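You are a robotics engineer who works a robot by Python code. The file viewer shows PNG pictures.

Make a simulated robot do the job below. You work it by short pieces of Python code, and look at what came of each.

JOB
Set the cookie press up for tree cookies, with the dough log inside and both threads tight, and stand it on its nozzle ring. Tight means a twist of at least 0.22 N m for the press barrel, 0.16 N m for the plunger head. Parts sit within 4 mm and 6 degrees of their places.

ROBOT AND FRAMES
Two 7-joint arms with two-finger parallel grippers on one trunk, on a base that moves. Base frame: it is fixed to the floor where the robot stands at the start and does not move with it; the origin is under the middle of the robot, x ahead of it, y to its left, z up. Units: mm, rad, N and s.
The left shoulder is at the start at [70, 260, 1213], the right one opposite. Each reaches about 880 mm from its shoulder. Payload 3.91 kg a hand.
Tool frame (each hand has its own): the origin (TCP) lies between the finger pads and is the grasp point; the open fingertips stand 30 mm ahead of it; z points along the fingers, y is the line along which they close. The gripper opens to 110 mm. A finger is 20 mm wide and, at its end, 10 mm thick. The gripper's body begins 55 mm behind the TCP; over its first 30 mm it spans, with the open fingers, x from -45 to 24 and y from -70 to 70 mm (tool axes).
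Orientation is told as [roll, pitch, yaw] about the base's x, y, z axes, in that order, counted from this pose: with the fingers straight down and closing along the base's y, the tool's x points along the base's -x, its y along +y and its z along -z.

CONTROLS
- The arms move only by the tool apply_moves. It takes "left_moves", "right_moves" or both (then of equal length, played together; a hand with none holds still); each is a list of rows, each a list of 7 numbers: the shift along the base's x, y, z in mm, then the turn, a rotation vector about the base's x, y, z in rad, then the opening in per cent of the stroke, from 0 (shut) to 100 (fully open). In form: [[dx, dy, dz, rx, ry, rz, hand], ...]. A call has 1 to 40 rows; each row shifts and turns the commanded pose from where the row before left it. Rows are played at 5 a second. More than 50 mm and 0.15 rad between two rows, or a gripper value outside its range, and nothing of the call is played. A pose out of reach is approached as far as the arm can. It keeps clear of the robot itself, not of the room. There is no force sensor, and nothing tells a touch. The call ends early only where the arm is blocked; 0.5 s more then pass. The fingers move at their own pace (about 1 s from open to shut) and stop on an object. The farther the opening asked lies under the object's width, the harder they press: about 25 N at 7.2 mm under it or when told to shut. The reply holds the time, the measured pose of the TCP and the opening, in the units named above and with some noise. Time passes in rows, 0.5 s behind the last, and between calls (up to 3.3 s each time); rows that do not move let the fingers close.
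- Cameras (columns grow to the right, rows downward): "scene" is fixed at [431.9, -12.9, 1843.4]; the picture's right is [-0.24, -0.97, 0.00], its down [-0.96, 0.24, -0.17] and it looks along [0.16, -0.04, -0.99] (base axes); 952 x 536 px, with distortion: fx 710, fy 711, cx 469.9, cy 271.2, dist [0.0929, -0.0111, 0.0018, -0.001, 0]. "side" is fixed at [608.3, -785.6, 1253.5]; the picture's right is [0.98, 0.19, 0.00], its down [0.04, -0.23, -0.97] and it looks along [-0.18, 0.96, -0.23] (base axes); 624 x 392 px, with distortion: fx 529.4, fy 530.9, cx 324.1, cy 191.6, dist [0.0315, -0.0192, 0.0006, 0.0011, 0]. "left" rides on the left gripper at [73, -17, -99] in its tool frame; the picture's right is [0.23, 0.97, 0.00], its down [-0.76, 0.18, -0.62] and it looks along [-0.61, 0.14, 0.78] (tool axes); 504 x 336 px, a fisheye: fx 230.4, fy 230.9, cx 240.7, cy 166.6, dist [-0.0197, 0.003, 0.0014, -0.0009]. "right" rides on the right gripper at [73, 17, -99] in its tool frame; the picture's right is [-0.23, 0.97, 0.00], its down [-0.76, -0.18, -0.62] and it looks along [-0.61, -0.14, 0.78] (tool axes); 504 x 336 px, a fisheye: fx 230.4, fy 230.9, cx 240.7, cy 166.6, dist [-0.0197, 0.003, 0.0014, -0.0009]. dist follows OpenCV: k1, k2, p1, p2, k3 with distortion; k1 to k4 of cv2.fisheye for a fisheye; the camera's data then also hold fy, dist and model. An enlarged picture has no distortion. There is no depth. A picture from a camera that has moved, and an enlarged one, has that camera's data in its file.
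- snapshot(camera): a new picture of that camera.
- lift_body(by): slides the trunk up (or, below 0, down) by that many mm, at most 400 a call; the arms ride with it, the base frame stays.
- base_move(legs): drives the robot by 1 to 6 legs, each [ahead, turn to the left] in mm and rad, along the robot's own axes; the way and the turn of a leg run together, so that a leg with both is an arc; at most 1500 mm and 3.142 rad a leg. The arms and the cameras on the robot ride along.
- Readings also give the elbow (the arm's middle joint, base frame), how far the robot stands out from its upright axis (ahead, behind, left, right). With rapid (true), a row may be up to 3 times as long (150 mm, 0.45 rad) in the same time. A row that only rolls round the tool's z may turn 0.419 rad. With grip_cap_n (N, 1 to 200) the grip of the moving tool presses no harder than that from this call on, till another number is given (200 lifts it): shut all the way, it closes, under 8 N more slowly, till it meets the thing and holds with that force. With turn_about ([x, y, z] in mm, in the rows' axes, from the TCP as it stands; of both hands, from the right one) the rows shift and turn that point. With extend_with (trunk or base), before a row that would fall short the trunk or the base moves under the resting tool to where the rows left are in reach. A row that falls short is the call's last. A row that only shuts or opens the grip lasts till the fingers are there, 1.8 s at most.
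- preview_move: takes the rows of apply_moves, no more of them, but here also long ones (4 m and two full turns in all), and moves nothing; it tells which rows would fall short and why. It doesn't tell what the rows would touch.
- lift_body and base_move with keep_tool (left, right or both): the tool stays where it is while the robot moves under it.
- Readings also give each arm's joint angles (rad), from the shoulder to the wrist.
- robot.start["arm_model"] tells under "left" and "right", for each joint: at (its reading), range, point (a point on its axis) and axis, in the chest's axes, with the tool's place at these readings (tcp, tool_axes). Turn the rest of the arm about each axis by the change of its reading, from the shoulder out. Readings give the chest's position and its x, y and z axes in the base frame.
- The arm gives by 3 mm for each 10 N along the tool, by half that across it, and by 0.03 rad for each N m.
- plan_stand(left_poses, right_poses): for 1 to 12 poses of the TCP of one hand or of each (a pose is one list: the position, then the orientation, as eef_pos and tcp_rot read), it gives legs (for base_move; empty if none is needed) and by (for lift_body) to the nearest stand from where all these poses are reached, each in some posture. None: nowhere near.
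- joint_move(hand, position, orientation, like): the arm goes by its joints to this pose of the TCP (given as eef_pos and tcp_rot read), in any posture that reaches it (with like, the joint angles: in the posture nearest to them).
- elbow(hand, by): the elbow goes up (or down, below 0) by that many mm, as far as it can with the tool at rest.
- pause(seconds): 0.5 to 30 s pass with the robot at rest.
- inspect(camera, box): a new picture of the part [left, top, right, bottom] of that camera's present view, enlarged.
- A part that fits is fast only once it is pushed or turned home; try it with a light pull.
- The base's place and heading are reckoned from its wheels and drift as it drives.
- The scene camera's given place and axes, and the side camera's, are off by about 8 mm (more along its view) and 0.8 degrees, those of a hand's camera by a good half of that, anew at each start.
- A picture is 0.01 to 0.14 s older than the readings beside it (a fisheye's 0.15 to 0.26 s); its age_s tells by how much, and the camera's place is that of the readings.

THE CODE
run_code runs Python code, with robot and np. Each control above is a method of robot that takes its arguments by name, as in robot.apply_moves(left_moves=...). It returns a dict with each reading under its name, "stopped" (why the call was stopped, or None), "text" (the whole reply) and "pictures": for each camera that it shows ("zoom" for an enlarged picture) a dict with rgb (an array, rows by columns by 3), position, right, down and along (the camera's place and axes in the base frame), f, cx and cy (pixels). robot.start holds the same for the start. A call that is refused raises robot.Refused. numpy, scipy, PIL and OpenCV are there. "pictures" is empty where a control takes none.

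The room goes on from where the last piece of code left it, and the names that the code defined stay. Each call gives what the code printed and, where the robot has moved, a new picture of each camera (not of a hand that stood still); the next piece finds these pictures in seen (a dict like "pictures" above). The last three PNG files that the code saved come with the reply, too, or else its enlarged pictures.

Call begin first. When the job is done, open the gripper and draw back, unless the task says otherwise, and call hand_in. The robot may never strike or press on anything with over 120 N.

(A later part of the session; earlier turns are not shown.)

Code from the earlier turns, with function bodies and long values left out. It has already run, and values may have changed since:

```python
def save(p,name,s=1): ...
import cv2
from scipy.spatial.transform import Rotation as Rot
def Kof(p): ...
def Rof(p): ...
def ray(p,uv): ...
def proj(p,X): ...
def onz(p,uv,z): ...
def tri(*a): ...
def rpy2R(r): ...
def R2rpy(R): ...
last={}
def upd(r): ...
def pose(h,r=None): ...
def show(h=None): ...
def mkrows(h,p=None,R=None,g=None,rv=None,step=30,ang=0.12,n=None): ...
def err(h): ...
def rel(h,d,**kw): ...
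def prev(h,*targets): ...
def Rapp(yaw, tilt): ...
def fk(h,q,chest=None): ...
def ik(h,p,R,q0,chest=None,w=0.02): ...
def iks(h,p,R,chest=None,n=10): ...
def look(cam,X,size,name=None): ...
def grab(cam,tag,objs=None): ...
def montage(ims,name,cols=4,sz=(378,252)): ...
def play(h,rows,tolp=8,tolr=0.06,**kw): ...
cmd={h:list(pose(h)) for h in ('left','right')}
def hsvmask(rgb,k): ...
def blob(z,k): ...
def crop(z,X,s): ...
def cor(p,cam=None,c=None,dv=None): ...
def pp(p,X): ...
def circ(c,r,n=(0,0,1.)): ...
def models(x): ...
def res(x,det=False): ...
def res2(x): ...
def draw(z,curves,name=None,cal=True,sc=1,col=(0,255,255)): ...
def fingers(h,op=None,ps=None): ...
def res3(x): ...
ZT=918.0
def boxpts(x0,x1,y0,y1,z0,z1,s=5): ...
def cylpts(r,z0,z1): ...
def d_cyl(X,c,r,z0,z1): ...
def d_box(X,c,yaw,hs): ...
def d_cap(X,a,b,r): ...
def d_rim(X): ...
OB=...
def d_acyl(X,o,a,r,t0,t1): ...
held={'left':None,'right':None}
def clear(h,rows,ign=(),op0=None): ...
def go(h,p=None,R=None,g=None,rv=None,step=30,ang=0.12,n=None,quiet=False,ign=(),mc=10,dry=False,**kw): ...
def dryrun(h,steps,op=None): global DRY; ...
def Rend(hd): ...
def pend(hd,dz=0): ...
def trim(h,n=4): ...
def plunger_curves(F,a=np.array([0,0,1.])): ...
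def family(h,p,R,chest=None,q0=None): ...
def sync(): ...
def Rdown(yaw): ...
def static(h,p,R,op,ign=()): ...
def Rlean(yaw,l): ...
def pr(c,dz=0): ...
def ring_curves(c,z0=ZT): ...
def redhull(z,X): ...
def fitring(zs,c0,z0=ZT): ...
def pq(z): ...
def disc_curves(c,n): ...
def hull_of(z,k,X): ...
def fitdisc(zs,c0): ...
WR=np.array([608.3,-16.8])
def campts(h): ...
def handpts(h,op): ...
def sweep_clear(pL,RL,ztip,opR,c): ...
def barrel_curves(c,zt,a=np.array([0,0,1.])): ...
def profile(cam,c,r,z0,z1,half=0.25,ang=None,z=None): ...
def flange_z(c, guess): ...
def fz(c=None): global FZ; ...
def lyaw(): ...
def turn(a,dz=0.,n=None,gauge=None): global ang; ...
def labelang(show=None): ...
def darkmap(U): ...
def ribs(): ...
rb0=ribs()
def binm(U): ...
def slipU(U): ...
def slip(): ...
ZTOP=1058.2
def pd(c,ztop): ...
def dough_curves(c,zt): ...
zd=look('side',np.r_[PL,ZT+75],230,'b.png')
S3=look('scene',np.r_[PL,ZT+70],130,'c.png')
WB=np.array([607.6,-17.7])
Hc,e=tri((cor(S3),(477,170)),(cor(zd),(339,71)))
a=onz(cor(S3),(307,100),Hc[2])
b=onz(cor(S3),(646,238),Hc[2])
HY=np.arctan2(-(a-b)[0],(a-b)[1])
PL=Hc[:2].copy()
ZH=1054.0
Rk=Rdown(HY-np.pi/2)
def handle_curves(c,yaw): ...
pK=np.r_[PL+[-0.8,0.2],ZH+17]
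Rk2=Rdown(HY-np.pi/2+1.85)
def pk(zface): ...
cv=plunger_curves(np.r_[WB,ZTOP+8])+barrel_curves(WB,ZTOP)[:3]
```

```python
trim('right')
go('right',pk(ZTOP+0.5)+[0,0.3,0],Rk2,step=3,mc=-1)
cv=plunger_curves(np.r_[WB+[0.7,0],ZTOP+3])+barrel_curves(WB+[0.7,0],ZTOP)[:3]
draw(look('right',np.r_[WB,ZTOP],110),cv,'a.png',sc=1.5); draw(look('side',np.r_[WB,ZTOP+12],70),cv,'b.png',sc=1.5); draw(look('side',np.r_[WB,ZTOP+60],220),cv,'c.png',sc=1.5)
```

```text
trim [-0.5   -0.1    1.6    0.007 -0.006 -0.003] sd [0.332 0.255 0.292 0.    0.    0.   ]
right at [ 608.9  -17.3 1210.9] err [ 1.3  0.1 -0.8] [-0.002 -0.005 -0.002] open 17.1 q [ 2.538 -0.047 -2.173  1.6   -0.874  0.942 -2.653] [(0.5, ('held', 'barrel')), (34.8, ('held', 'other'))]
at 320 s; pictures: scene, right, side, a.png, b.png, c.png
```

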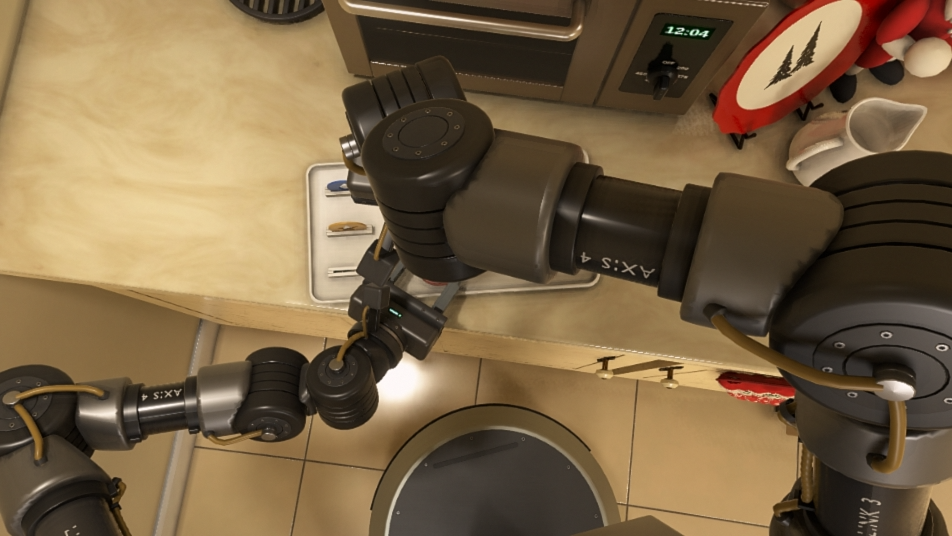

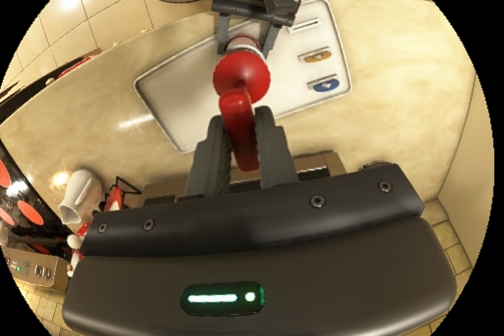

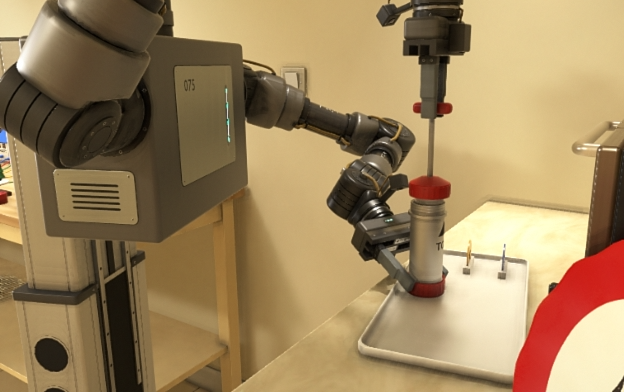

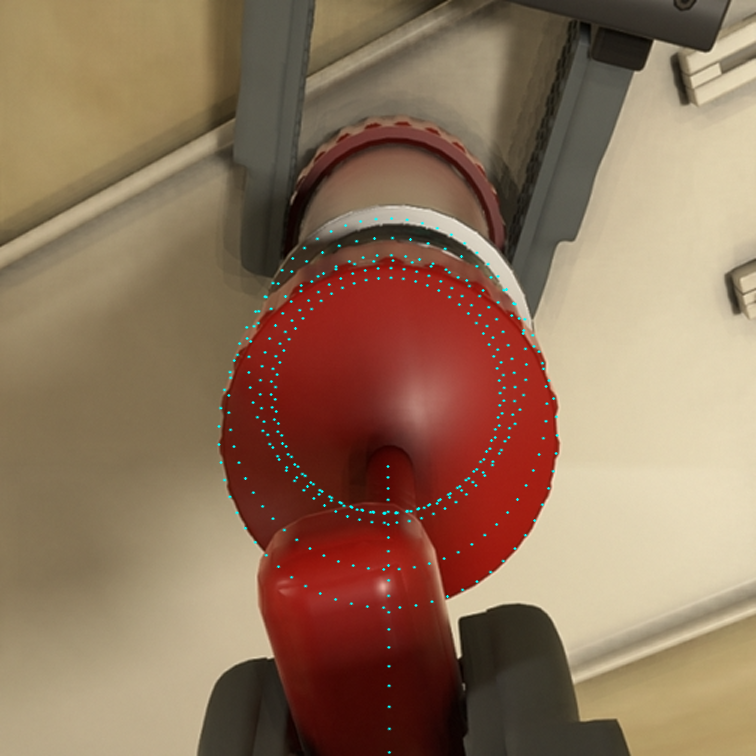

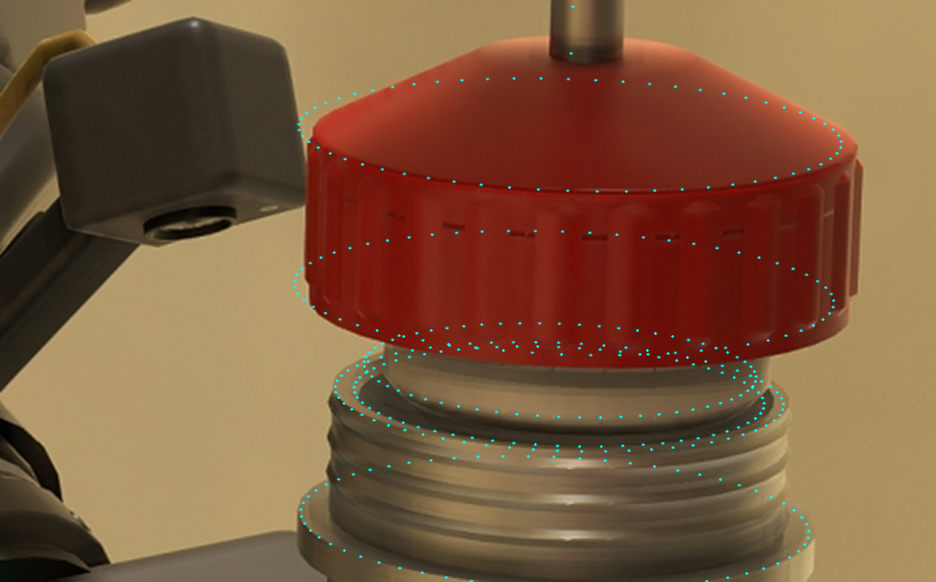

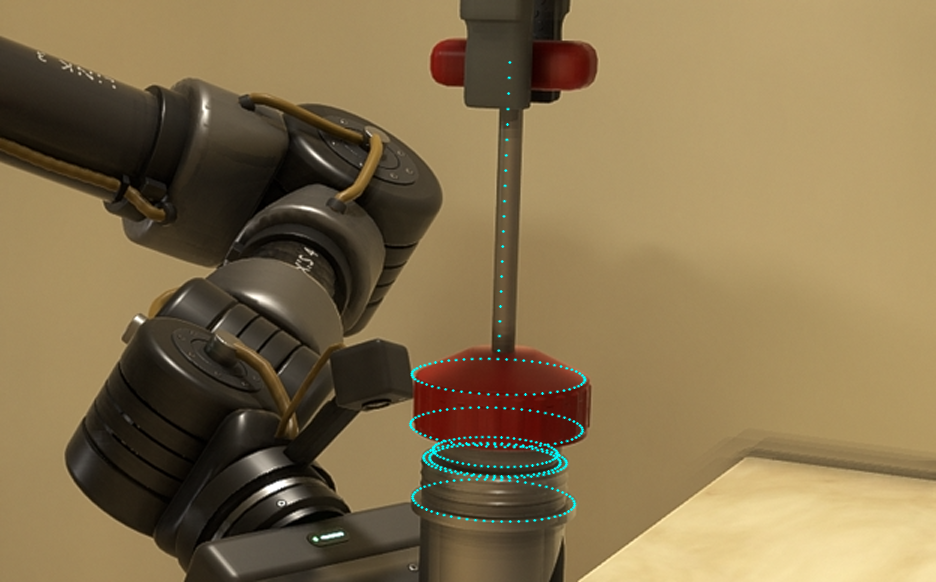

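```python
rel('right',[-1.2,1.2,0.5],rv=[0.001,0.003,0],mc=-1)
draw(look('right',np.r_[WB,ZTOP],110),cv,'a.png',sc=1.5); draw(look('side',np.r_[WB,ZTOP+12],70),cv,'b.png',sc=1.5)
```

```text
right at [ 607.9  -17.1 1212. ] err [ 1.5 -0.9 -0.2] [-0.001  0.003 -0.001] open 17.1 q [ 2.538 -0.047 -2.171  1.595 -0.874  0.955 -2.655] [(0.9, ('held', 'barrel')), (32.9, ('held', 'other'))]
at 321 s; pictures: scene, side, a.png, b.png
```

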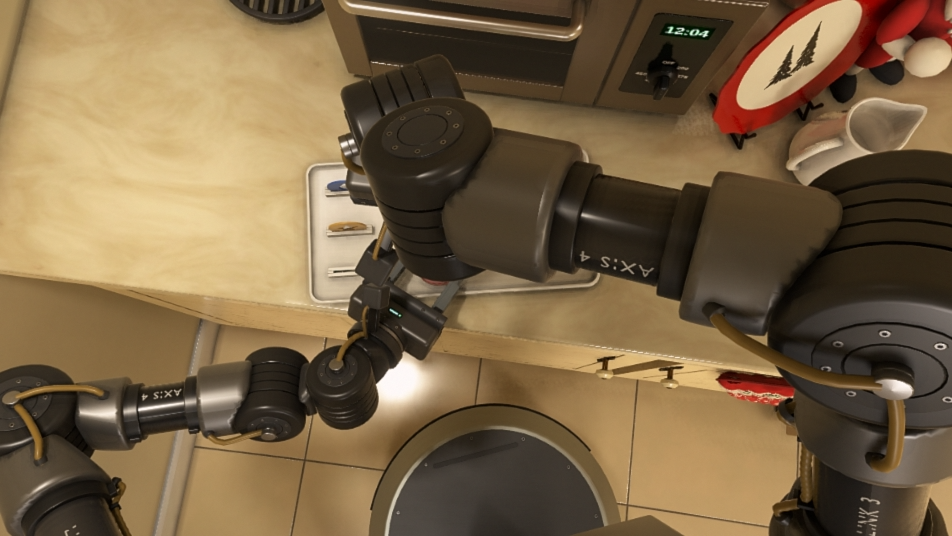

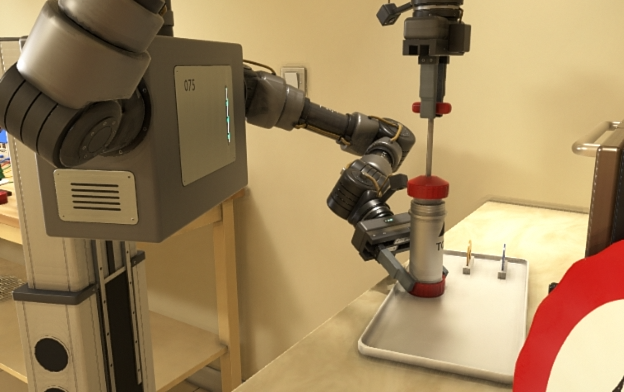

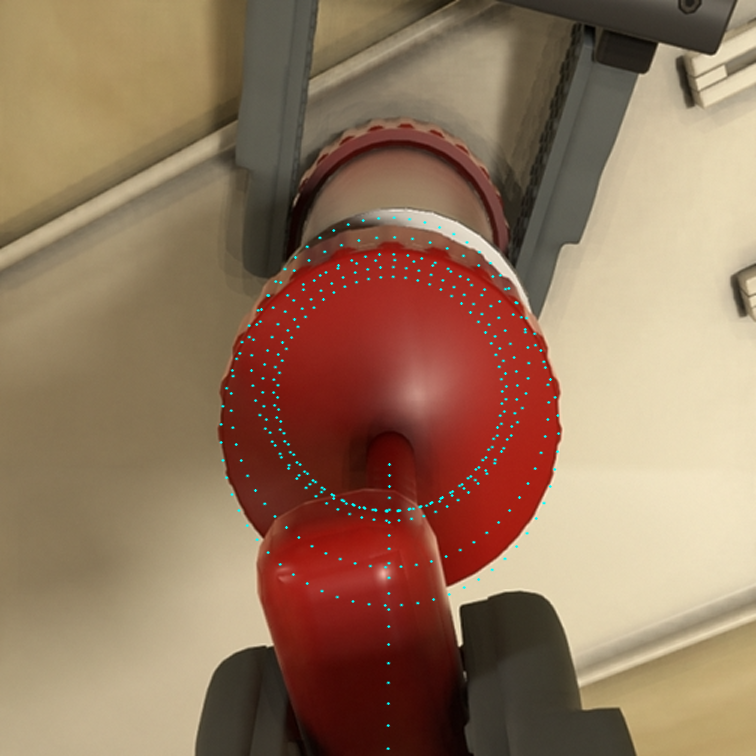

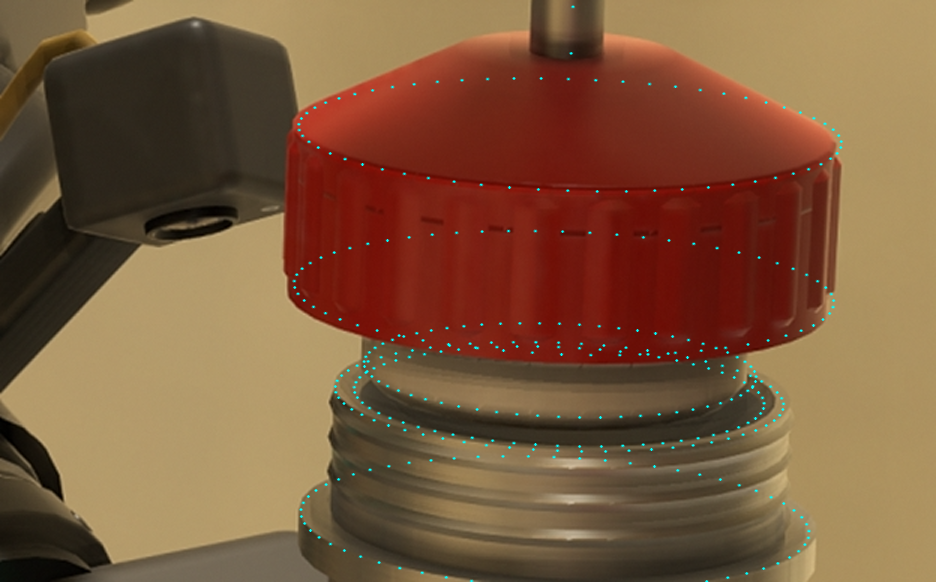

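```python
from scipy.ndimage import gaussian_filter1d as gf
def capgauge():
    # cap's lower near edge and the flange's lower near edge, from the side camera
    z=look('side',np.r_[WB,ZTOP+2],70); p=cor(z); d=p['position'][:2]-WB; A=np.arctan2(d[1],d[0])+np.linspace(-0.25,0.25,15)
    def prof(r,zz):
        X=np.array([[WB[0]+r*np.cos(a),WB[1]+r*np.sin(a),h] for h in zz for a in A]); u=pp(p,X)[0].astype(np.float32)
        return cv2.remap(z['rgb'].astype(np.float32),u[:,0].reshape(len(zz),-1),u[:,1].reshape(len(zz),-1),cv2.INTER_LINEAR).mean(1)
    zz=np.arange(ZTOP-20,ZTOP+16,0.1); c=prof(29,zz); red=c[:,1]/np.maximum(c[:,0],1)<0.5
    k=next(i for i in range(len(zz)) if red[i:i+25].all()); 
    z2=np.arange(1037.5,1042.5,0.1); f=z2[np.argmax(gf(prof(28,z2).mean(1),2,order=1))]
    global ZLAST; ZLAST=z
    return round(zz[k]-f-3.5,1)
print('gap',capgauge())
rel('right',[0.4,0.8,0],mc=-30)
g0=capgauge(); ims=[]
for d in(3,3,3,3,2,2,2,2,2):
    rel('right',[0,0,-d],step=2,mc=-30); g1=capgauge(); print('gap',g1,'L',err('left')[0]); ims.append(ZLAST['rgb'])
    if g0-g1<0.3*d: break
    g0=g1
montage(ims[-4:],'a.png',2,(624,388))
```

```text
gap 25.8
right at [ 608.   -17.1 1212.1] err [ 1.2 -1.7 -0.1] [-0.001  0.003 -0.003] open 17.1 q [ 2.538 -0.047 -2.173  1.595 -0.874  0.955 -2.655] [(0.9, ('held', 'barrel')), (32.6, ('held', 'other'))]
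right at [ 607.7  -16.8 1208.3] err [ 0.9 -1.4 -0.9] [-0.001  0.002 -0.001] open 17.1 q [ 2.532 -0.047 -2.169  1.599 -0.873  0.946 -2.649] [(-2.1, ('held', 'barrel')), (31.9, ('held', 'other'))]
gap 24.1 L [ 0.002 -0.211 -0.569]
right at [ 607.8  -15.1 1206.5] err [1.  0.3 0.3] [-0.001  0.002 -0.001] open 17.1 q [ 2.529 -0.047 -2.169  1.602 -0.871  0.939 -2.646] [(-5.1, ('held', 'barrel')), (31.5, ('held', 'other'))]
gap 21.2 L [ 0.002 -0.211 -0.569]
right at [ 607.6  -16.7 1203.1] err [ 0.8 -1.3 -0.1] [-0.001  0.003 -0.003] open 17.1 q [ 2.522 -0.044 -2.168  1.611 -0.869  0.93  -2.641] [(-8.1, ('held', 'barrel')), (31.4, ('held', 'other'))]
gap 17.6 L [ 0.002 -0.311 -0.569]
right at [ 605.8  -15.5 1198.2] err [-1.  -0.1 -2. ] [-0.001  0.002 -0.001] open 17.1 q [ 2.519 -0.044 -2.166  1.616 -0.867  0.922 -2.635] [(-9.3, ('held', 'barrel')), (31.5, ('held', 'other'))]
gap 14.6 L [ 0.102 -0.311 -0.569]
right at [ 608.9  -16.4 1197.5] err [ 2.1 -1.  -0.7] [-0.001  0.003 -0.001] open 17.1 q [ 2.513 -0.045 -2.168  1.614 -0.867  0.918 -2.637] [(-9.3, ('held', 'barrel')), (31.6, ('held', 'other'))]
gap 13.2 L [ 0.002 -0.311 -0.569]
right at [ 608.7  -16.7 1195.7] err [ 1.9 -1.3 -0.5] [-0.001  0.003 -0.001] open 17.1 q [ 2.51  -0.044 -2.166  1.618 -0.866  0.913 -2.634] [(-9.3, ('held', 'barrel')), (31.5, ('held', 'other'))]
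gap 10.7 L [ 0.102 -0.211 -0.569]
right at [ 607.9  -15.7 1194.1] err [ 1.1 -0.3 -0.1] [-0.001  0.002 -0.001] open 17.1 q [ 2.506 -0.044 -2.164  1.623 -0.864  0.906 -2.63 ] [(-9.3, ('held', 'barrel')), (31.5, ('held', 'other'))]
gap 9.0 L [ 0.002 -0.211 -0.569]
right at [ 608.1  -15.8 1193. ] err [ 1.3 -0.4  0.8] [-0.001  0.003 -0.001] open 17.1 q [ 2.503 -0.044 -2.164  1.625 -0.864  0.902 -2.628] [(-9.3, ('held', 'barrel')), (31.6, ('held', 'other'))]
gap 6.8 L [ 0.002 -0.311 -0.569]
right at [ 608.1  -15.9 1193. ] err [ 1.3 -0.5  2.8] [-0.001  0.003 -0.003] open 17.1 q [ 2.503 -0.044 -2.164  1.625 -0.864  0.902 -2.628] [(-9.3, ('held', 'barrel')), (31.6, ('held', 'other'))]
gap 6.8 L [ 0.602 -0.311 -1.269]
at 327 s; pictures: scene, right, side, a.png
```

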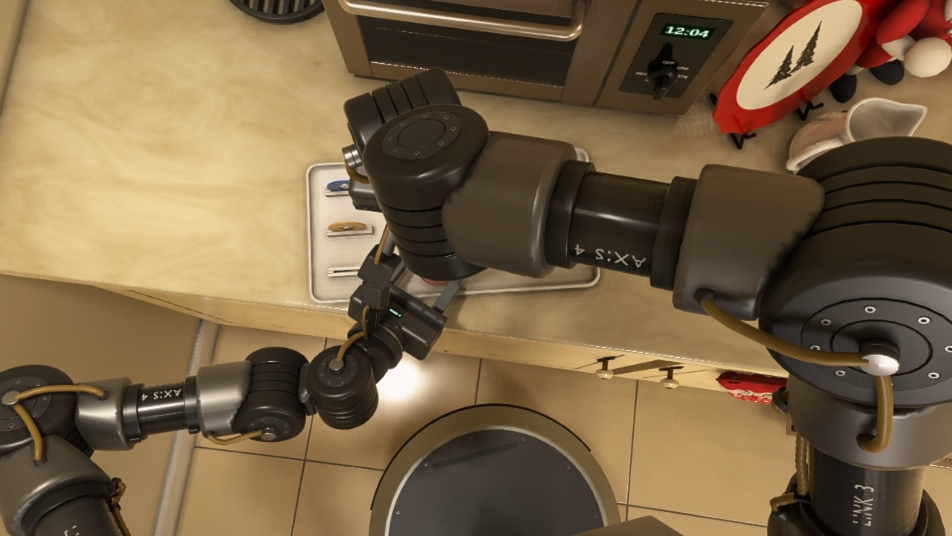

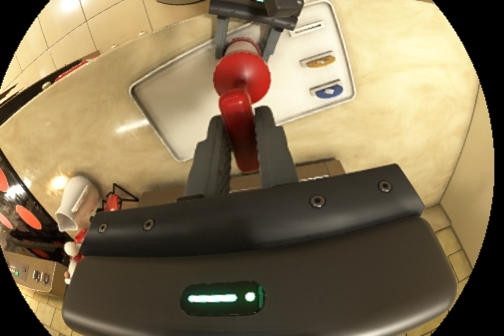

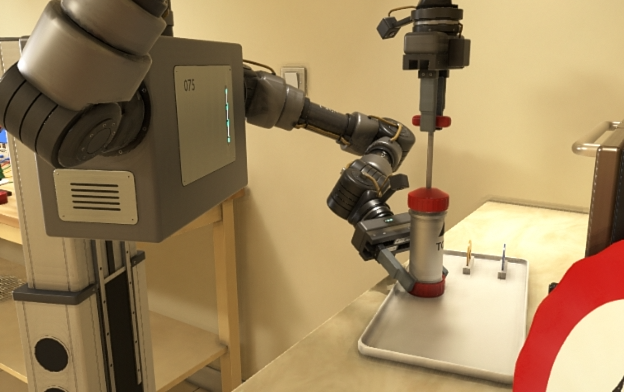

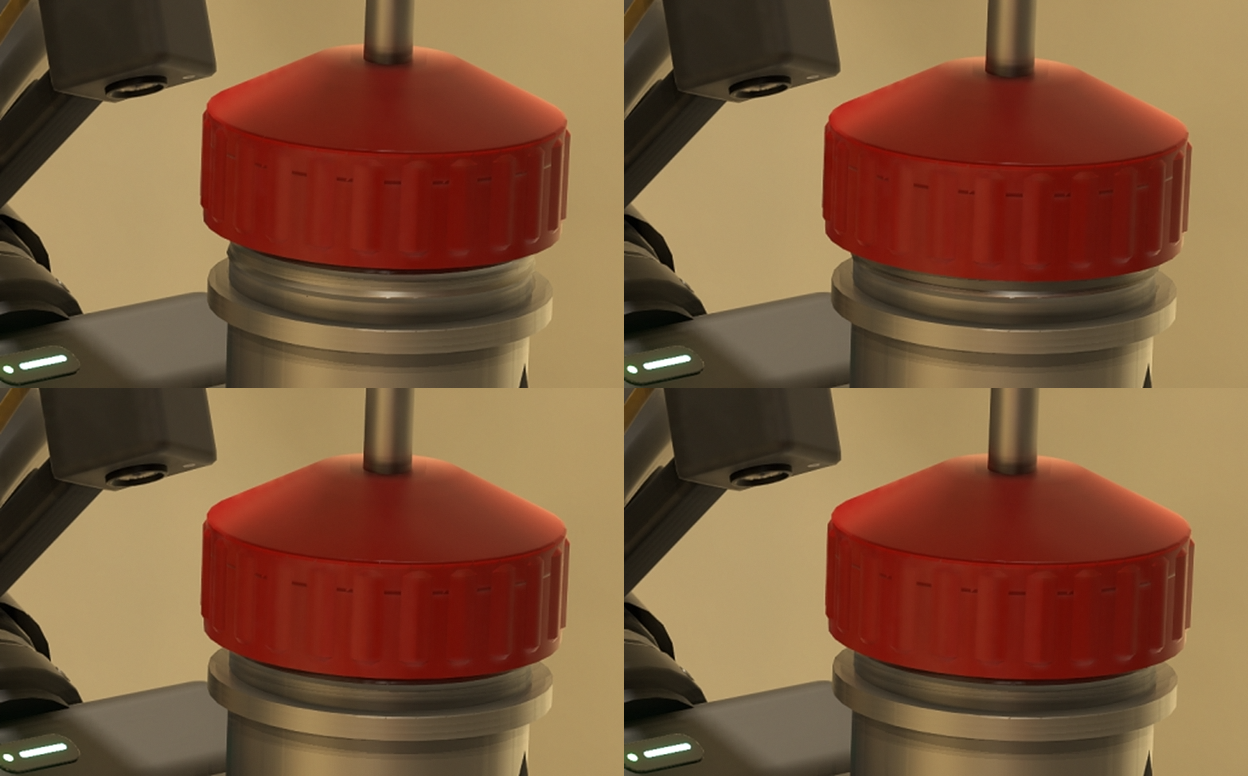

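```python
rel('right',[0,0,0.8],mc=-30)
ang=0.; LOG=[]; ims=[]
for i in range(4):
    turn(0.42,-0.24,gauge=capgauge); ims.append(ZLAST['rgb'])
    if err('right')[1][2]>0.012: break
montage(ims[-4:],'a.png',2,(624,388))
```

```text
right at [ 607.6  -15.8 1193. ] err [ 0.8 -0.4  2. ] [-0.001  0.002 -0.003] open 17.1 q [ 2.505 -0.042 -2.162  1.627 -0.864  0.899 -2.625] [(-9.3, ('held', 'barrel')), (31.6, ('held', 'other'))]
ang 0.42 h 6.7 cmdz 1190.8 err [ 0.8 -0.6  1.9] [ 0.7 -0.9  1.6] L [-4.   0.9 -0.8] q7 -2.253 op 17.1
ang 0.84 h 6.6 cmdz 1190.5 err [-0.3 -0.7  2. ] [ 0.3 -1.1  7.6] L [-4.3  1.3 -4.7] q7 -1.876 op 17.1
ang 1.26 h 6.3 cmdz 1190.3 err [-0.3 -1.1  1.9] [ 2.8 -0.3  5.6] L [-2.4  0.7 -2.1] q7 -1.492 op 17.1
ang 1.68 h 6.1 cmdz 1190.0 err [1.1 0.2 1.4] [-0.6  1.3  6.6] L [-5.2  2.2 -5.4] q7 -1.098 op 17.1
at 331 s; pictures: scene, right, side, a.png
```

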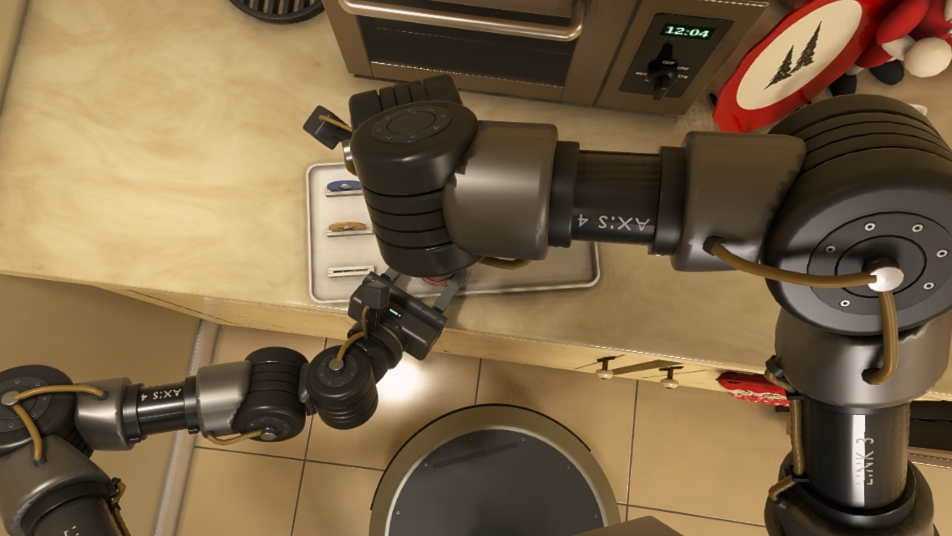

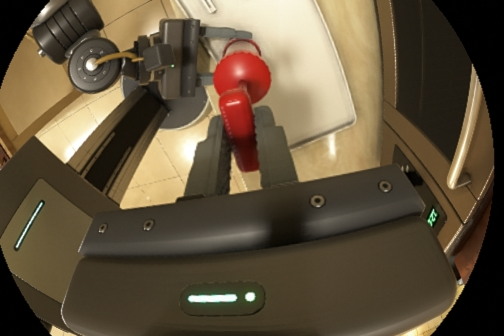

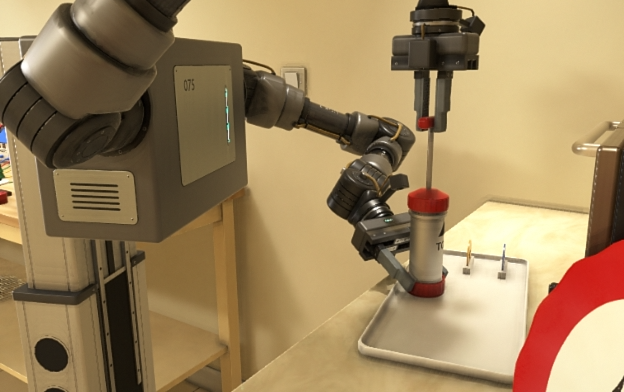

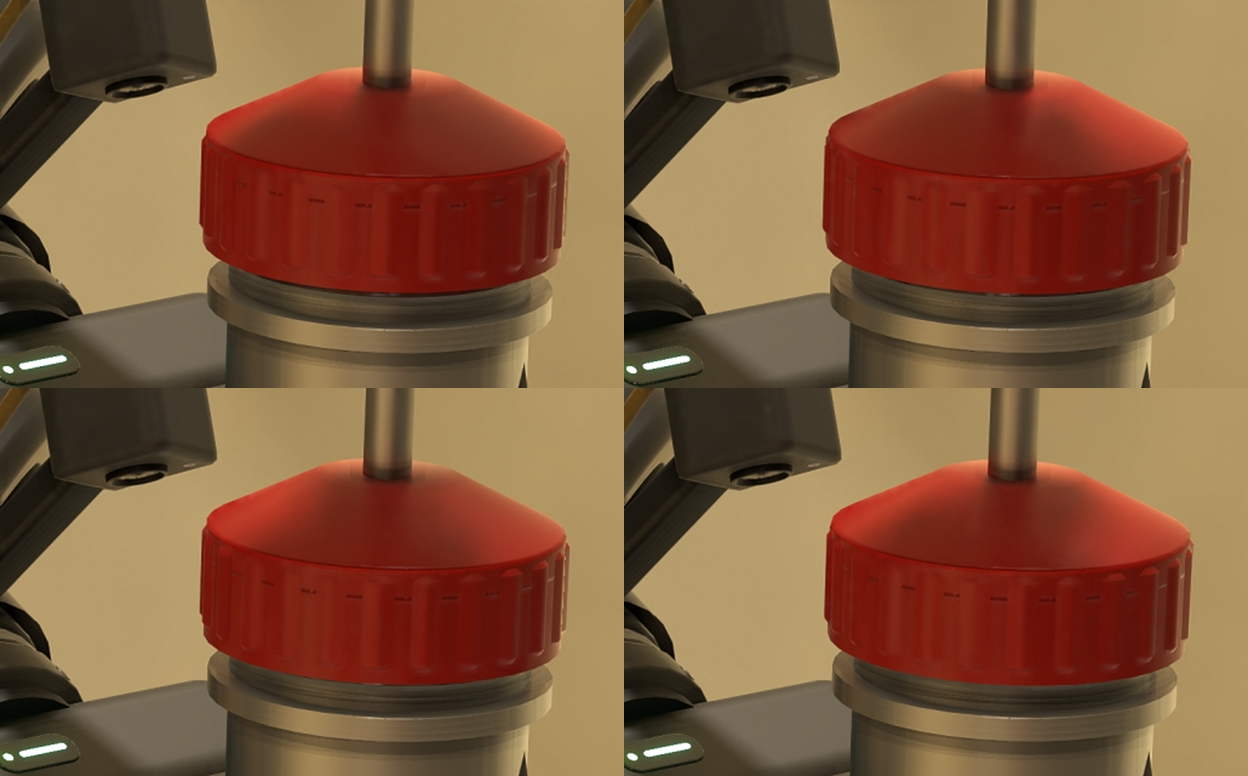

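```python
for i in range(10):
    turn(0.42,-0.24,gauge=capgauge); ims.append(ZLAST['rgb'])
    if err('right')[1][2]>0.013 or last['right_joint angles'][6]>2.5: break
montage(ims[-2:],'a.png',2,(624,388))
```

```text
ang 2.10 h 5.8 cmdz 1189.8 err [ 0.9 -0.1  1.3] [-0.2  0.   7.6] L [-4.9  1.9 -5.5] q7 -0.679 op 17.1
ang 2.52 h 5.6 cmdz 1189.6 err [-0.1 -1.4  1.8] [ 0.1 -0.9  2.6] L [-3.9  2.3 -4.6] q7 -0.26 op 17.1
ang 2.94 h 5.3 cmdz 1189.3 err [-0.1 -1.1  1.9] [-0.1  0.2 10.4] L [-3.9  2.3 -4.6] q7 0.145 op 17.1
ang 3.36 h 5.0 cmdz 1189.1 err [ 0.2 -1.1  1.8] [-0.6  3.   4.4] L [-4.2  2.6 -5.5] q7 0.581 op 17.1
ang 3.78 h 4.7 cmdz 1188.8 err [ 1.5 -0.2  0.4] [-0.9 -3.9  2.4] L [-3.8 -0.7 -1.1] q7 1.002 op 17.1
ang 4.20 h 4.5 cmdz 1188.6 err [ 1.9 -0.6  0.4] [ 1.3 -0.7 -0.6] L [-2.1  0.4 -2.2] q7 1.414 op 17.1
ang 4.62 h 4.2 cmdz 1188.4 err [ 1.2 -0.4  1.2] [-2.1  2.8  2.4] L [-4.   0.9 -1.8] q7 1.838 op 17.1
ang 5.04 h 3.8 cmdz 1188.1 err [ 0.8 -0.5  1.2] [-3.5  1.8  6.4] L [-3.4  0.3 -2. ] q7 2.253 op 17.1
ang 5.46 h 3.6 cmdz 1187.9 err [ 1.7 -0.8  0.4] [-1.1  0.4  3.4] L [-3.4  0.3 -2. ] q7 2.667 op 17.1
at 340 s; pictures: scene, right, side, a.png
```

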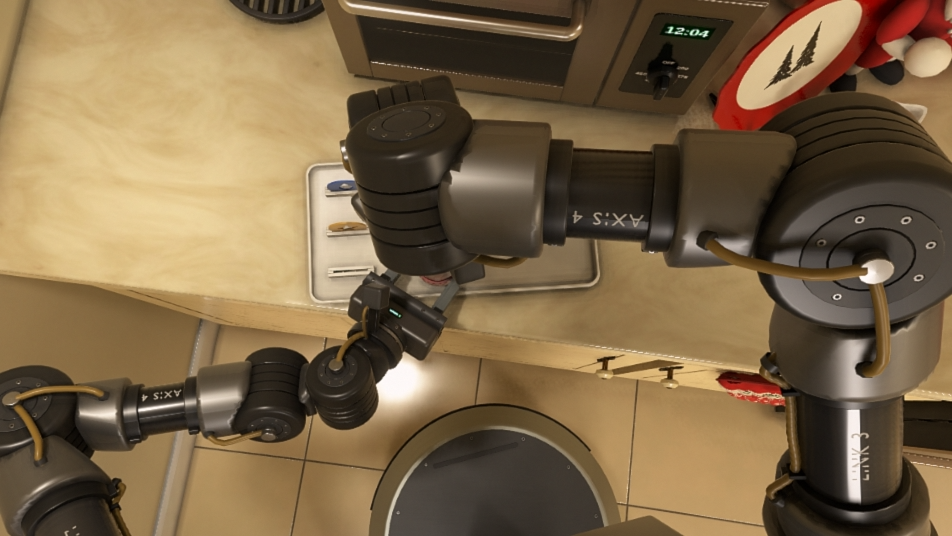

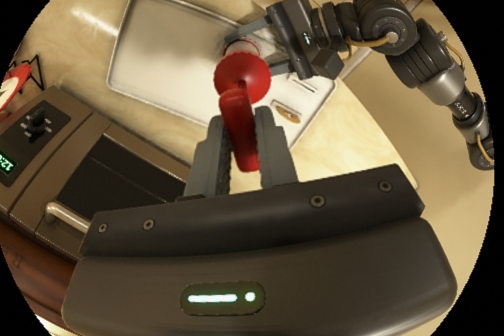

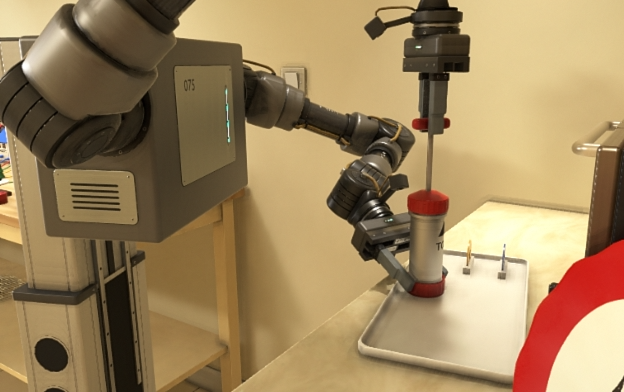

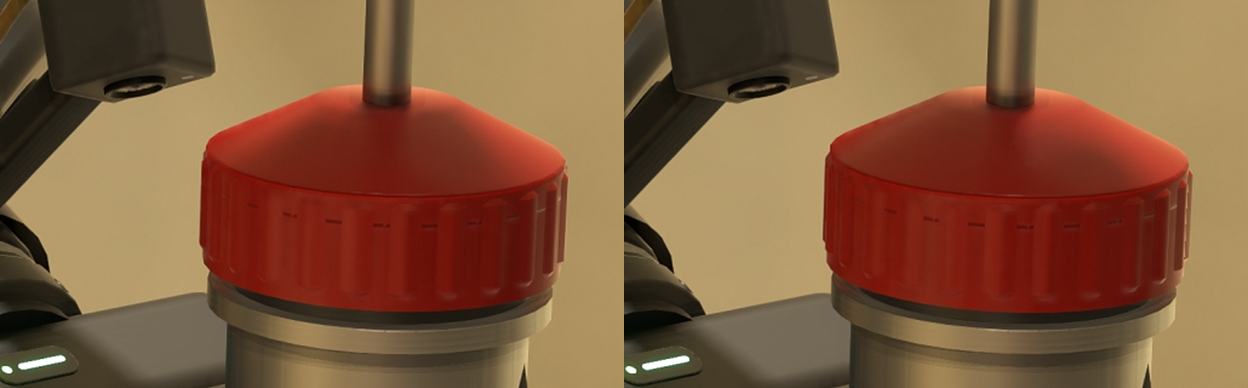

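```python
def regrip():
    held['right']=None
    go('right',g=29,mc=-30,n=2,quiet=True)
    rel('right',[0,0,31],step=10,mc=3,quiet=True)
    go('right',rv=[0,0,np.pi],ang=0.3,mc=3,quiet=True)
    rel('right',[0,0,-30.5],step=8,mc=3)
    go('right',g=0,mc=3,grip_cap_n=25,quiet=True); go('right',g=0,mc=3)
regrip()
for i in range(12):
    turn(0.28,-0.18,gauge=capgauge); ims.append(ZLAST['rgb'])
    if err('right')[1][2]>0.013 or last['right_joint angles'][6]>2.6: break
montage(ims[-2:],'a.png',2,(624,388))
```

```text
right at [ 607.7  -14.9 1186.2] err [ 0.9   0.5  -2.18] [-0.     0.005  0.002] open 32.2 q [ 2.527 -0.056 -2.222  1.651 -0.757  0.899 -0.26 ] [(84.1, ('finger', 'other')), (100.1, ('finger', 'barrel'))]
right at [ 607.7  -15.5 1187.9] err [ 0.9  -0.1  -0.48] [-0.001  0.005  0.004] open 17.6 q [ 2.527 -0.056 -2.222  1.651 -0.759  0.902 -0.262] [(88.3, ('finger', 'other')), (100.1, ('finger', 'barrel'))]
ang 5.74 h 3.5 cmdz 1188.2 err [ 1.2  0.4 -0.4] [0.8 6.4 1. ] L [-6.1  3.1 -3.1] q7 -0.014 op 17.6
ang 6.02 h 3.2 cmdz 1188.0 err [ 1.2 -0.6 -0.4] [4.3 3.7 1.8] L [-2.9  2.7 -4.7] q7 0.234 op 17.6
ang 6.30 h 3.1 cmdz 1187.8 err [ 0.4 -1.  -0.3] [1.2 0.8 5.8] L [-7.4  0.1 -3.4] q7 0.48 op 17.6
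ang 6.58 h 2.9 cmdz 1187.7 err [ 1.5 -0.2 -0.2] [-1.8  2.9  2.8] L [-6.2  1.8 -4.3] q7 0.74 op 17.6
ang 6.86 h 2.7 cmdz 1187.5 err [ 1.3 -0.2 -0.2] [ 1.4 -0.   2.8] L [-4.8  3.2 -3.3] q7 0.993 op 17.6
ang 7.14 h 2.5 cmdz 1187.3 err [ 0.9 -0.8 -1.6] [ 3.  -1.9  2.8] L [-4.4 -0.1 -1.9] q7 1.25 op 17.6
ang 7.42 h 2.3 cmdz 1187.1 err [-0.1  1.5 -0.7] [-3.5 -6.1 -0.2] L [-6.7 -0.5 -3.6] q7 1.52 op 17.6
ang 7.70 h 2.2 cmdz 1186.9 err [ 1.8 -0.7 -0.7] [ 1.  -1.1  4.8] L [-4.5  2.9 -3.4] q7 1.798 op 17.6
ang 7.98 h 2.0 cmdz 1186.8 err [ 1.6 -1.  -0.8] [-1.1 -0.3  3.8] L [-2.2  3.4 -4.7] q7 2.073 op 17.6
ang 8.26 h 1.8 cmdz 1186.6 err [ 1.4 -0.4 -0.7] [-2.6 -2.9  2.8] L [-4.5  2.9 -3.4] q7 2.351 op 17.6
ang 8.54 h 1.7 cmdz 1186.4 err [ 1.4  0.1 -0.5] [-2.8 -2.9  1.8] L [-1.9  3.  -2.8] q7 2.618 op 17.6
at 357 s; pictures: scene, right, side, a.png
```

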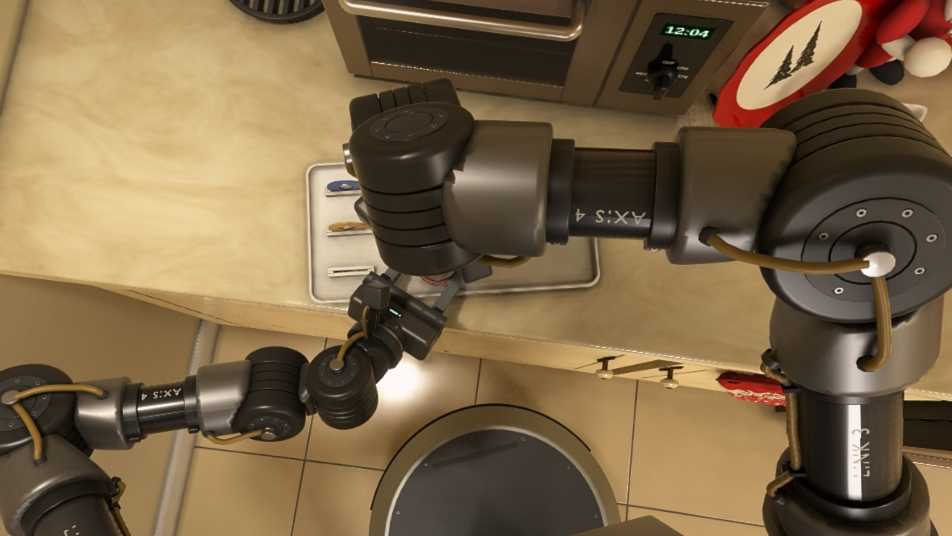

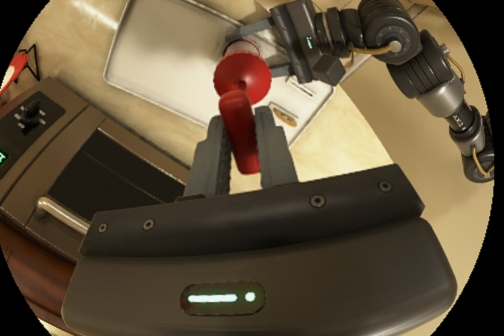

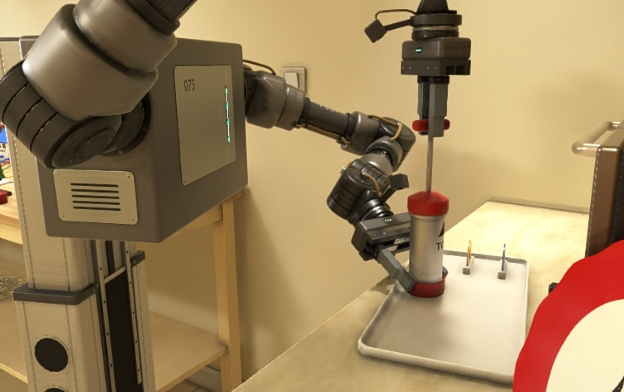

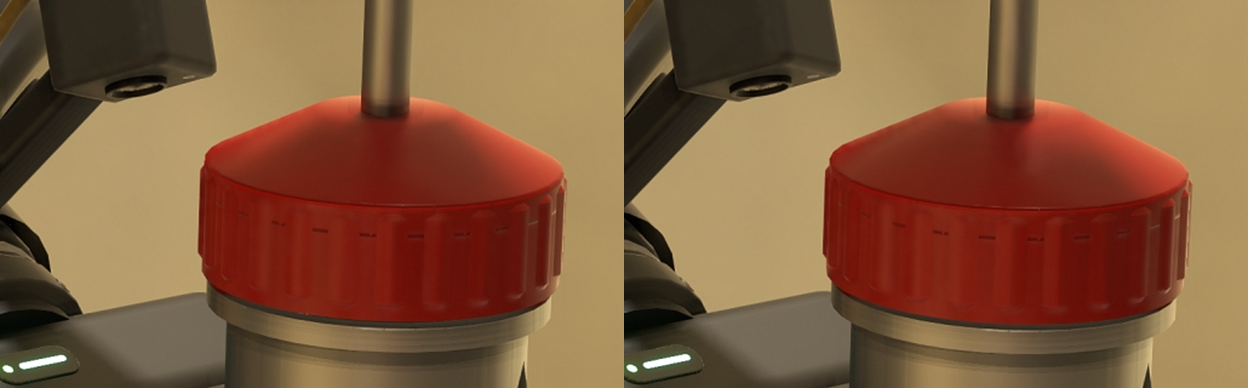

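```python
regrip()
t0=look('side',np.r_[WR,1000],70)
for i in range(26):
    turn(0.12,-0.08,gauge=capgauge); ims.append(ZLAST['rgb'])
    if (err('right')[1][2]>0.011 and lyaw()[2]<-0.008) or err('right')[1][2]>0.015 or last['right_joint angles'][6]>2.6: break
montage(ims[-2:],'a.png',2,(624,388))
```

```text
right at [ 607.7  -16.6 1185.4] err [ 0.9 -1.2 -1.5] [ 0.001  0.003 -0.004] open 31.9 q [ 2.538 -0.059 -2.239  1.662 -0.728  0.897 -0.3  ] [(83.2, ('finger', 'other')), (98.7, ('finger', 'barrel'))]
right at [ 607.9  -16.4 1185.3] err [ 1.1 -1.  -1.6] [ 0.001  0.003 -0.003] open 17.1 q [ 2.536 -0.061 -2.241  1.66  -0.728  0.897 -0.3  ] [(87.8, ('finger', 'other')), (98.7, ('finger', 'barrel'))]
ang 8.66 h 1.7 cmdz 1186.8 err [ 1.4 -1.  -1.6] [0.1 4.5 2.4] L [-3.3  1.6 -3.8] q7 -0.201 op 17.1
ang 8.78 h 1.5 cmdz 1186.7 err [ 1.  -1.3 -1.4] [2.7 0.9 1.4] L [-2.5 -0.6 -3.3] q7 -0.093 op 17.1
ang 8.90 h 1.4 cmdz 1186.7 err [ 1.6 -0.6 -0.6] [0.8 0.3 1.4] L [-4.1 -0.4 -4. ] q7 0.01 op 17.1
ang 9.02 h 1.4 cmdz 1186.6 err [ 2.  -0.2 -0.9] [0.7 3.2 4.4] L [-3.9  2.3 -2.6] q7 0.112 op 17.1
ang 9.14 h 1.3 cmdz 1186.5 err [ 1.2 -0.4 -1.5] [-2.   2.3  5.2] L [-6.1 -1.2 -4.8] q7 0.218 op 17.1
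ang 9.26 h 1.2 cmdz 1186.4 err [ 0.8 -0.8 -1.6] [-0.1  0.2 10.2] L [ -4.6  -2.7 -10.3] q7 0.325 op 17.1
ang 9.38 h 1.1 cmdz 1186.3 err [ 1.1 -1.9 -1.6] [2.4 1.5 8.2] L [-5.4 -0.4 -9.8] q7 0.429 op 17.1
ang 9.50 h 1.0 cmdz 1186.3 err [ 1.3 -2.  -1.8] [-1.   2.9 11.2] L [ -6.    0.2 -11.6] q7 0.534 op 17.1
at 370 s; pictures: scene, right, side, a.png
```

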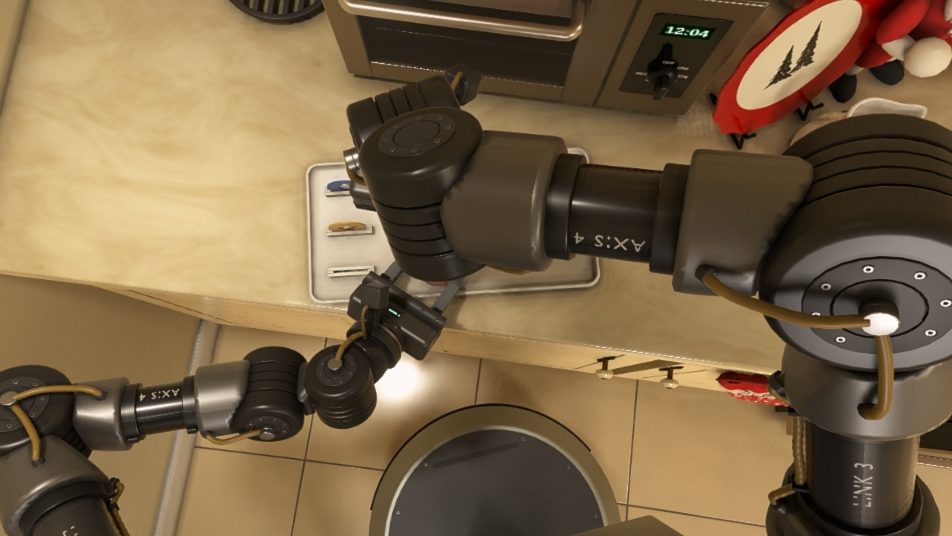

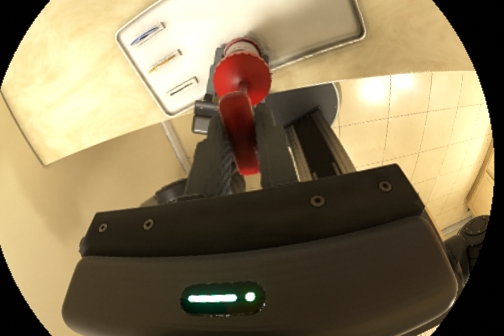

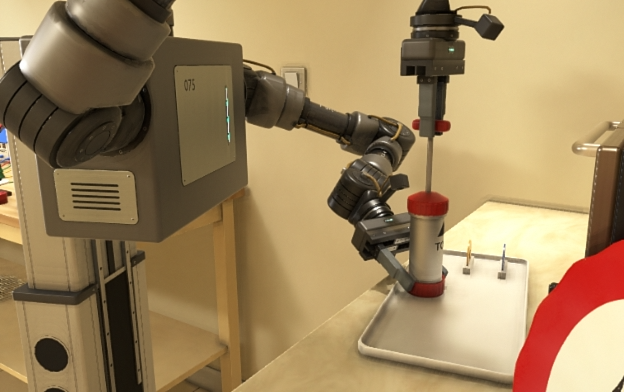

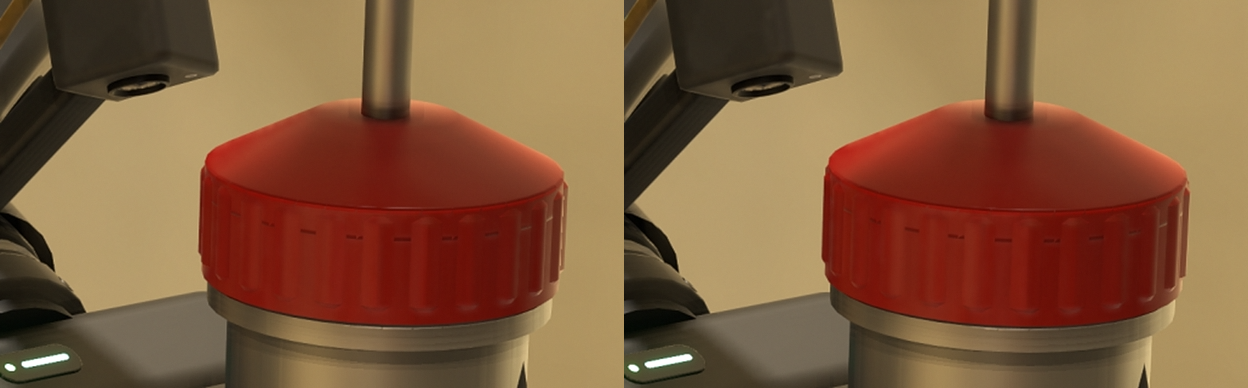

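```python
for i in range(5):
    turn(0.05,0,gauge=capgauge); ims.append(ZLAST['rgb'])
    if (err('right')[1][2]-0.0025+(-lyaw()[2]-0.0035))/2>0.0125: break
t1=look('side',np.r_[WR,1000],70)
montage(ims[-2:]+[t0['rgb'],t1['rgb']],'a.png',2,(624,388))
```

```text
ang 9.55 h 1.1 cmdz 1186.3 err [ 0.1  0.1 -1.7] [ 1.2 -1.6 15.2] L [ -4.8  -1.  -14. ] q7 0.579 op 17.1
ang 9.60 h 1.1 cmdz 1186.3 err [ 0.2 -1.6 -1.3] [-0.1  0.2 20.2] L [ -3.1   0.  -18.1] q7 0.62 op 17.2
at 371 s; pictures: scene, right, side, a.png
```

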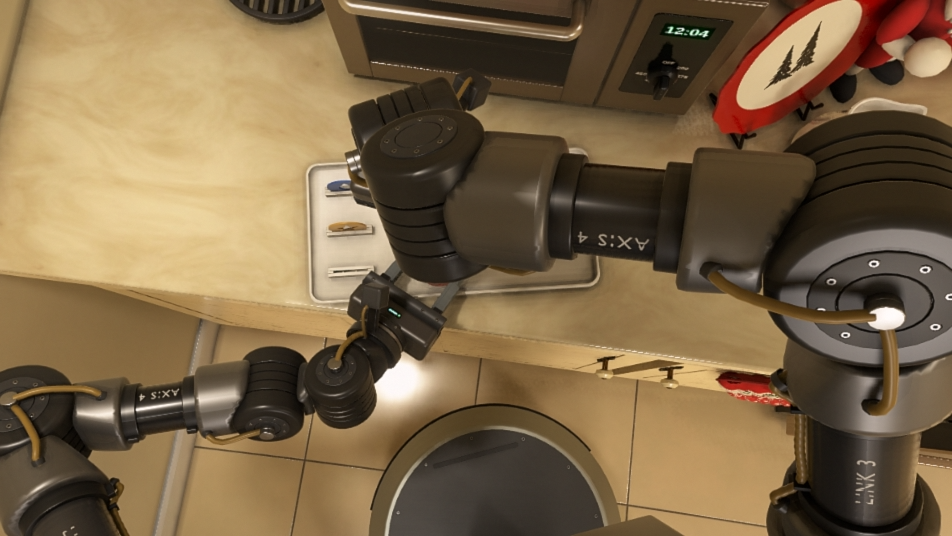

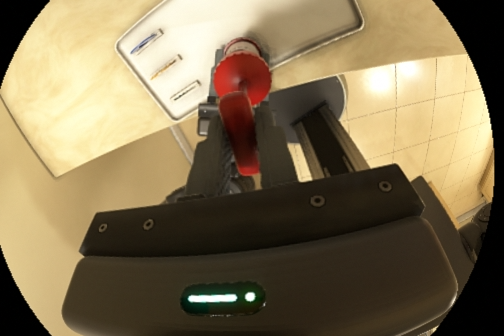

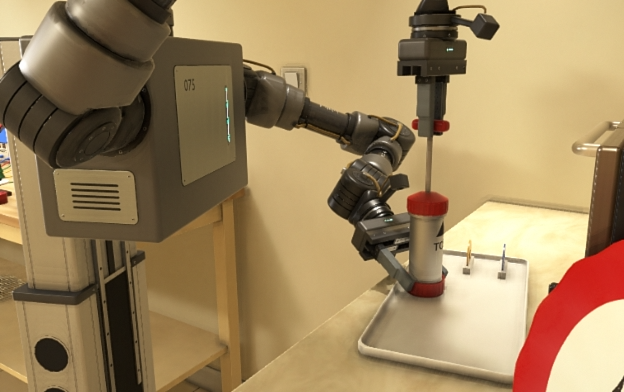

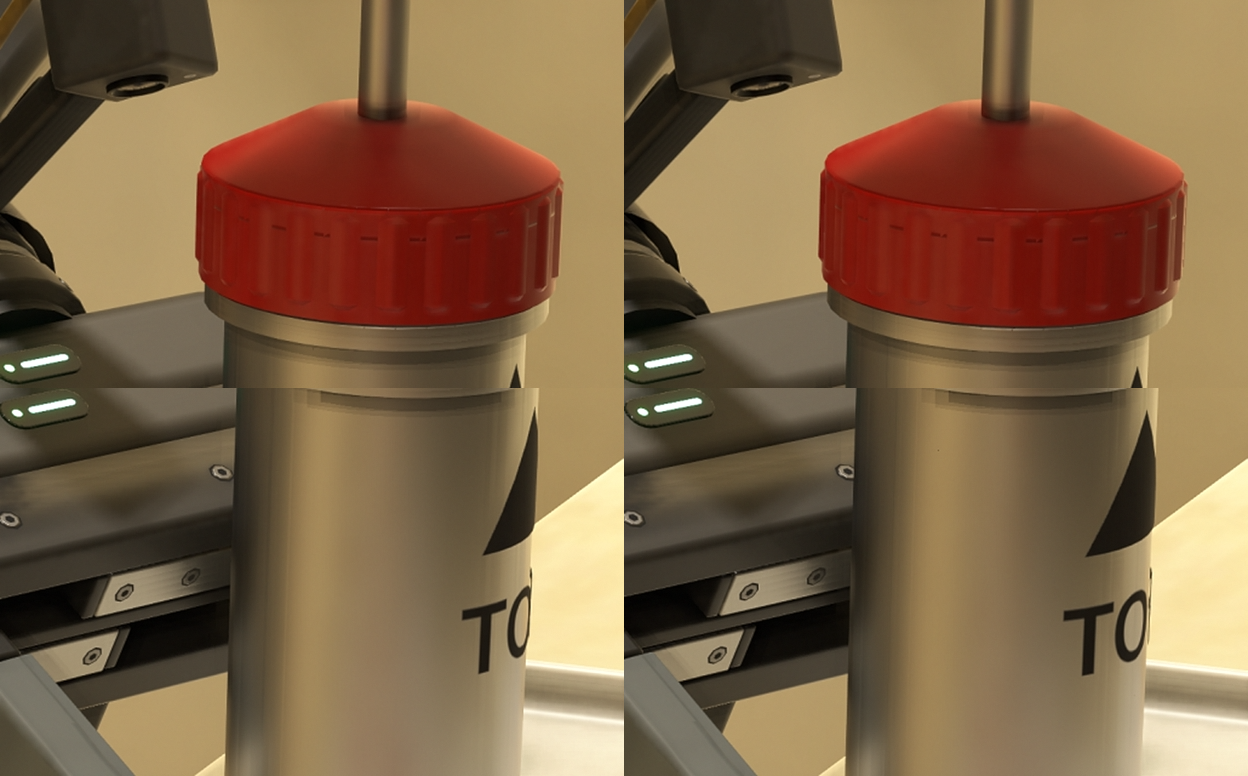

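```python
rbA=ribs()
go('right',g=32,mc=-30,n=3); upd(robot.pause(seconds=0.8))
print('released',err('right')[1]*1e3,lyaw()*1e3,capgauge())
t2=look('side',np.r_[WR,1000],70); rbB=ribs()
rel('right',[0,0,45],step=10,mc=3)
montage([ZLAST['rgb'],t2['rgb']],'a.png',2,(624,388)); montage([rb0,rbA,rbB],'b.png',3,(504,504))
```

```text
right at [ 607.3  -17.3 1186.4] err [ 0.5  -1.9   0.14] [ 0.001 -0.     0.   ] open 35.5 q [ 2.436 -0.01  -2.056  1.628 -1.018  0.833  0.635] [(89.7, ('finger', 'other')), (98.0, ('finger', 'barrel'))]
released [ 0.805 -0.303  0.198] [-2.68   1.029 -3.997] 1.1
right at [ 606.8  -17.6 1229.1] err [ 0.   -2.2  -2.16] [ 0.001 -0.     0.   ] open 35.5 q [ 2.522 -0.035 -2.091  1.546 -1.031  0.96   0.567] [(96.6, ('finger', 'other')), (107.0, ('finger', 'barrel'))]
at 375 s; pictures: scene, right, side, a.png, b.png
```

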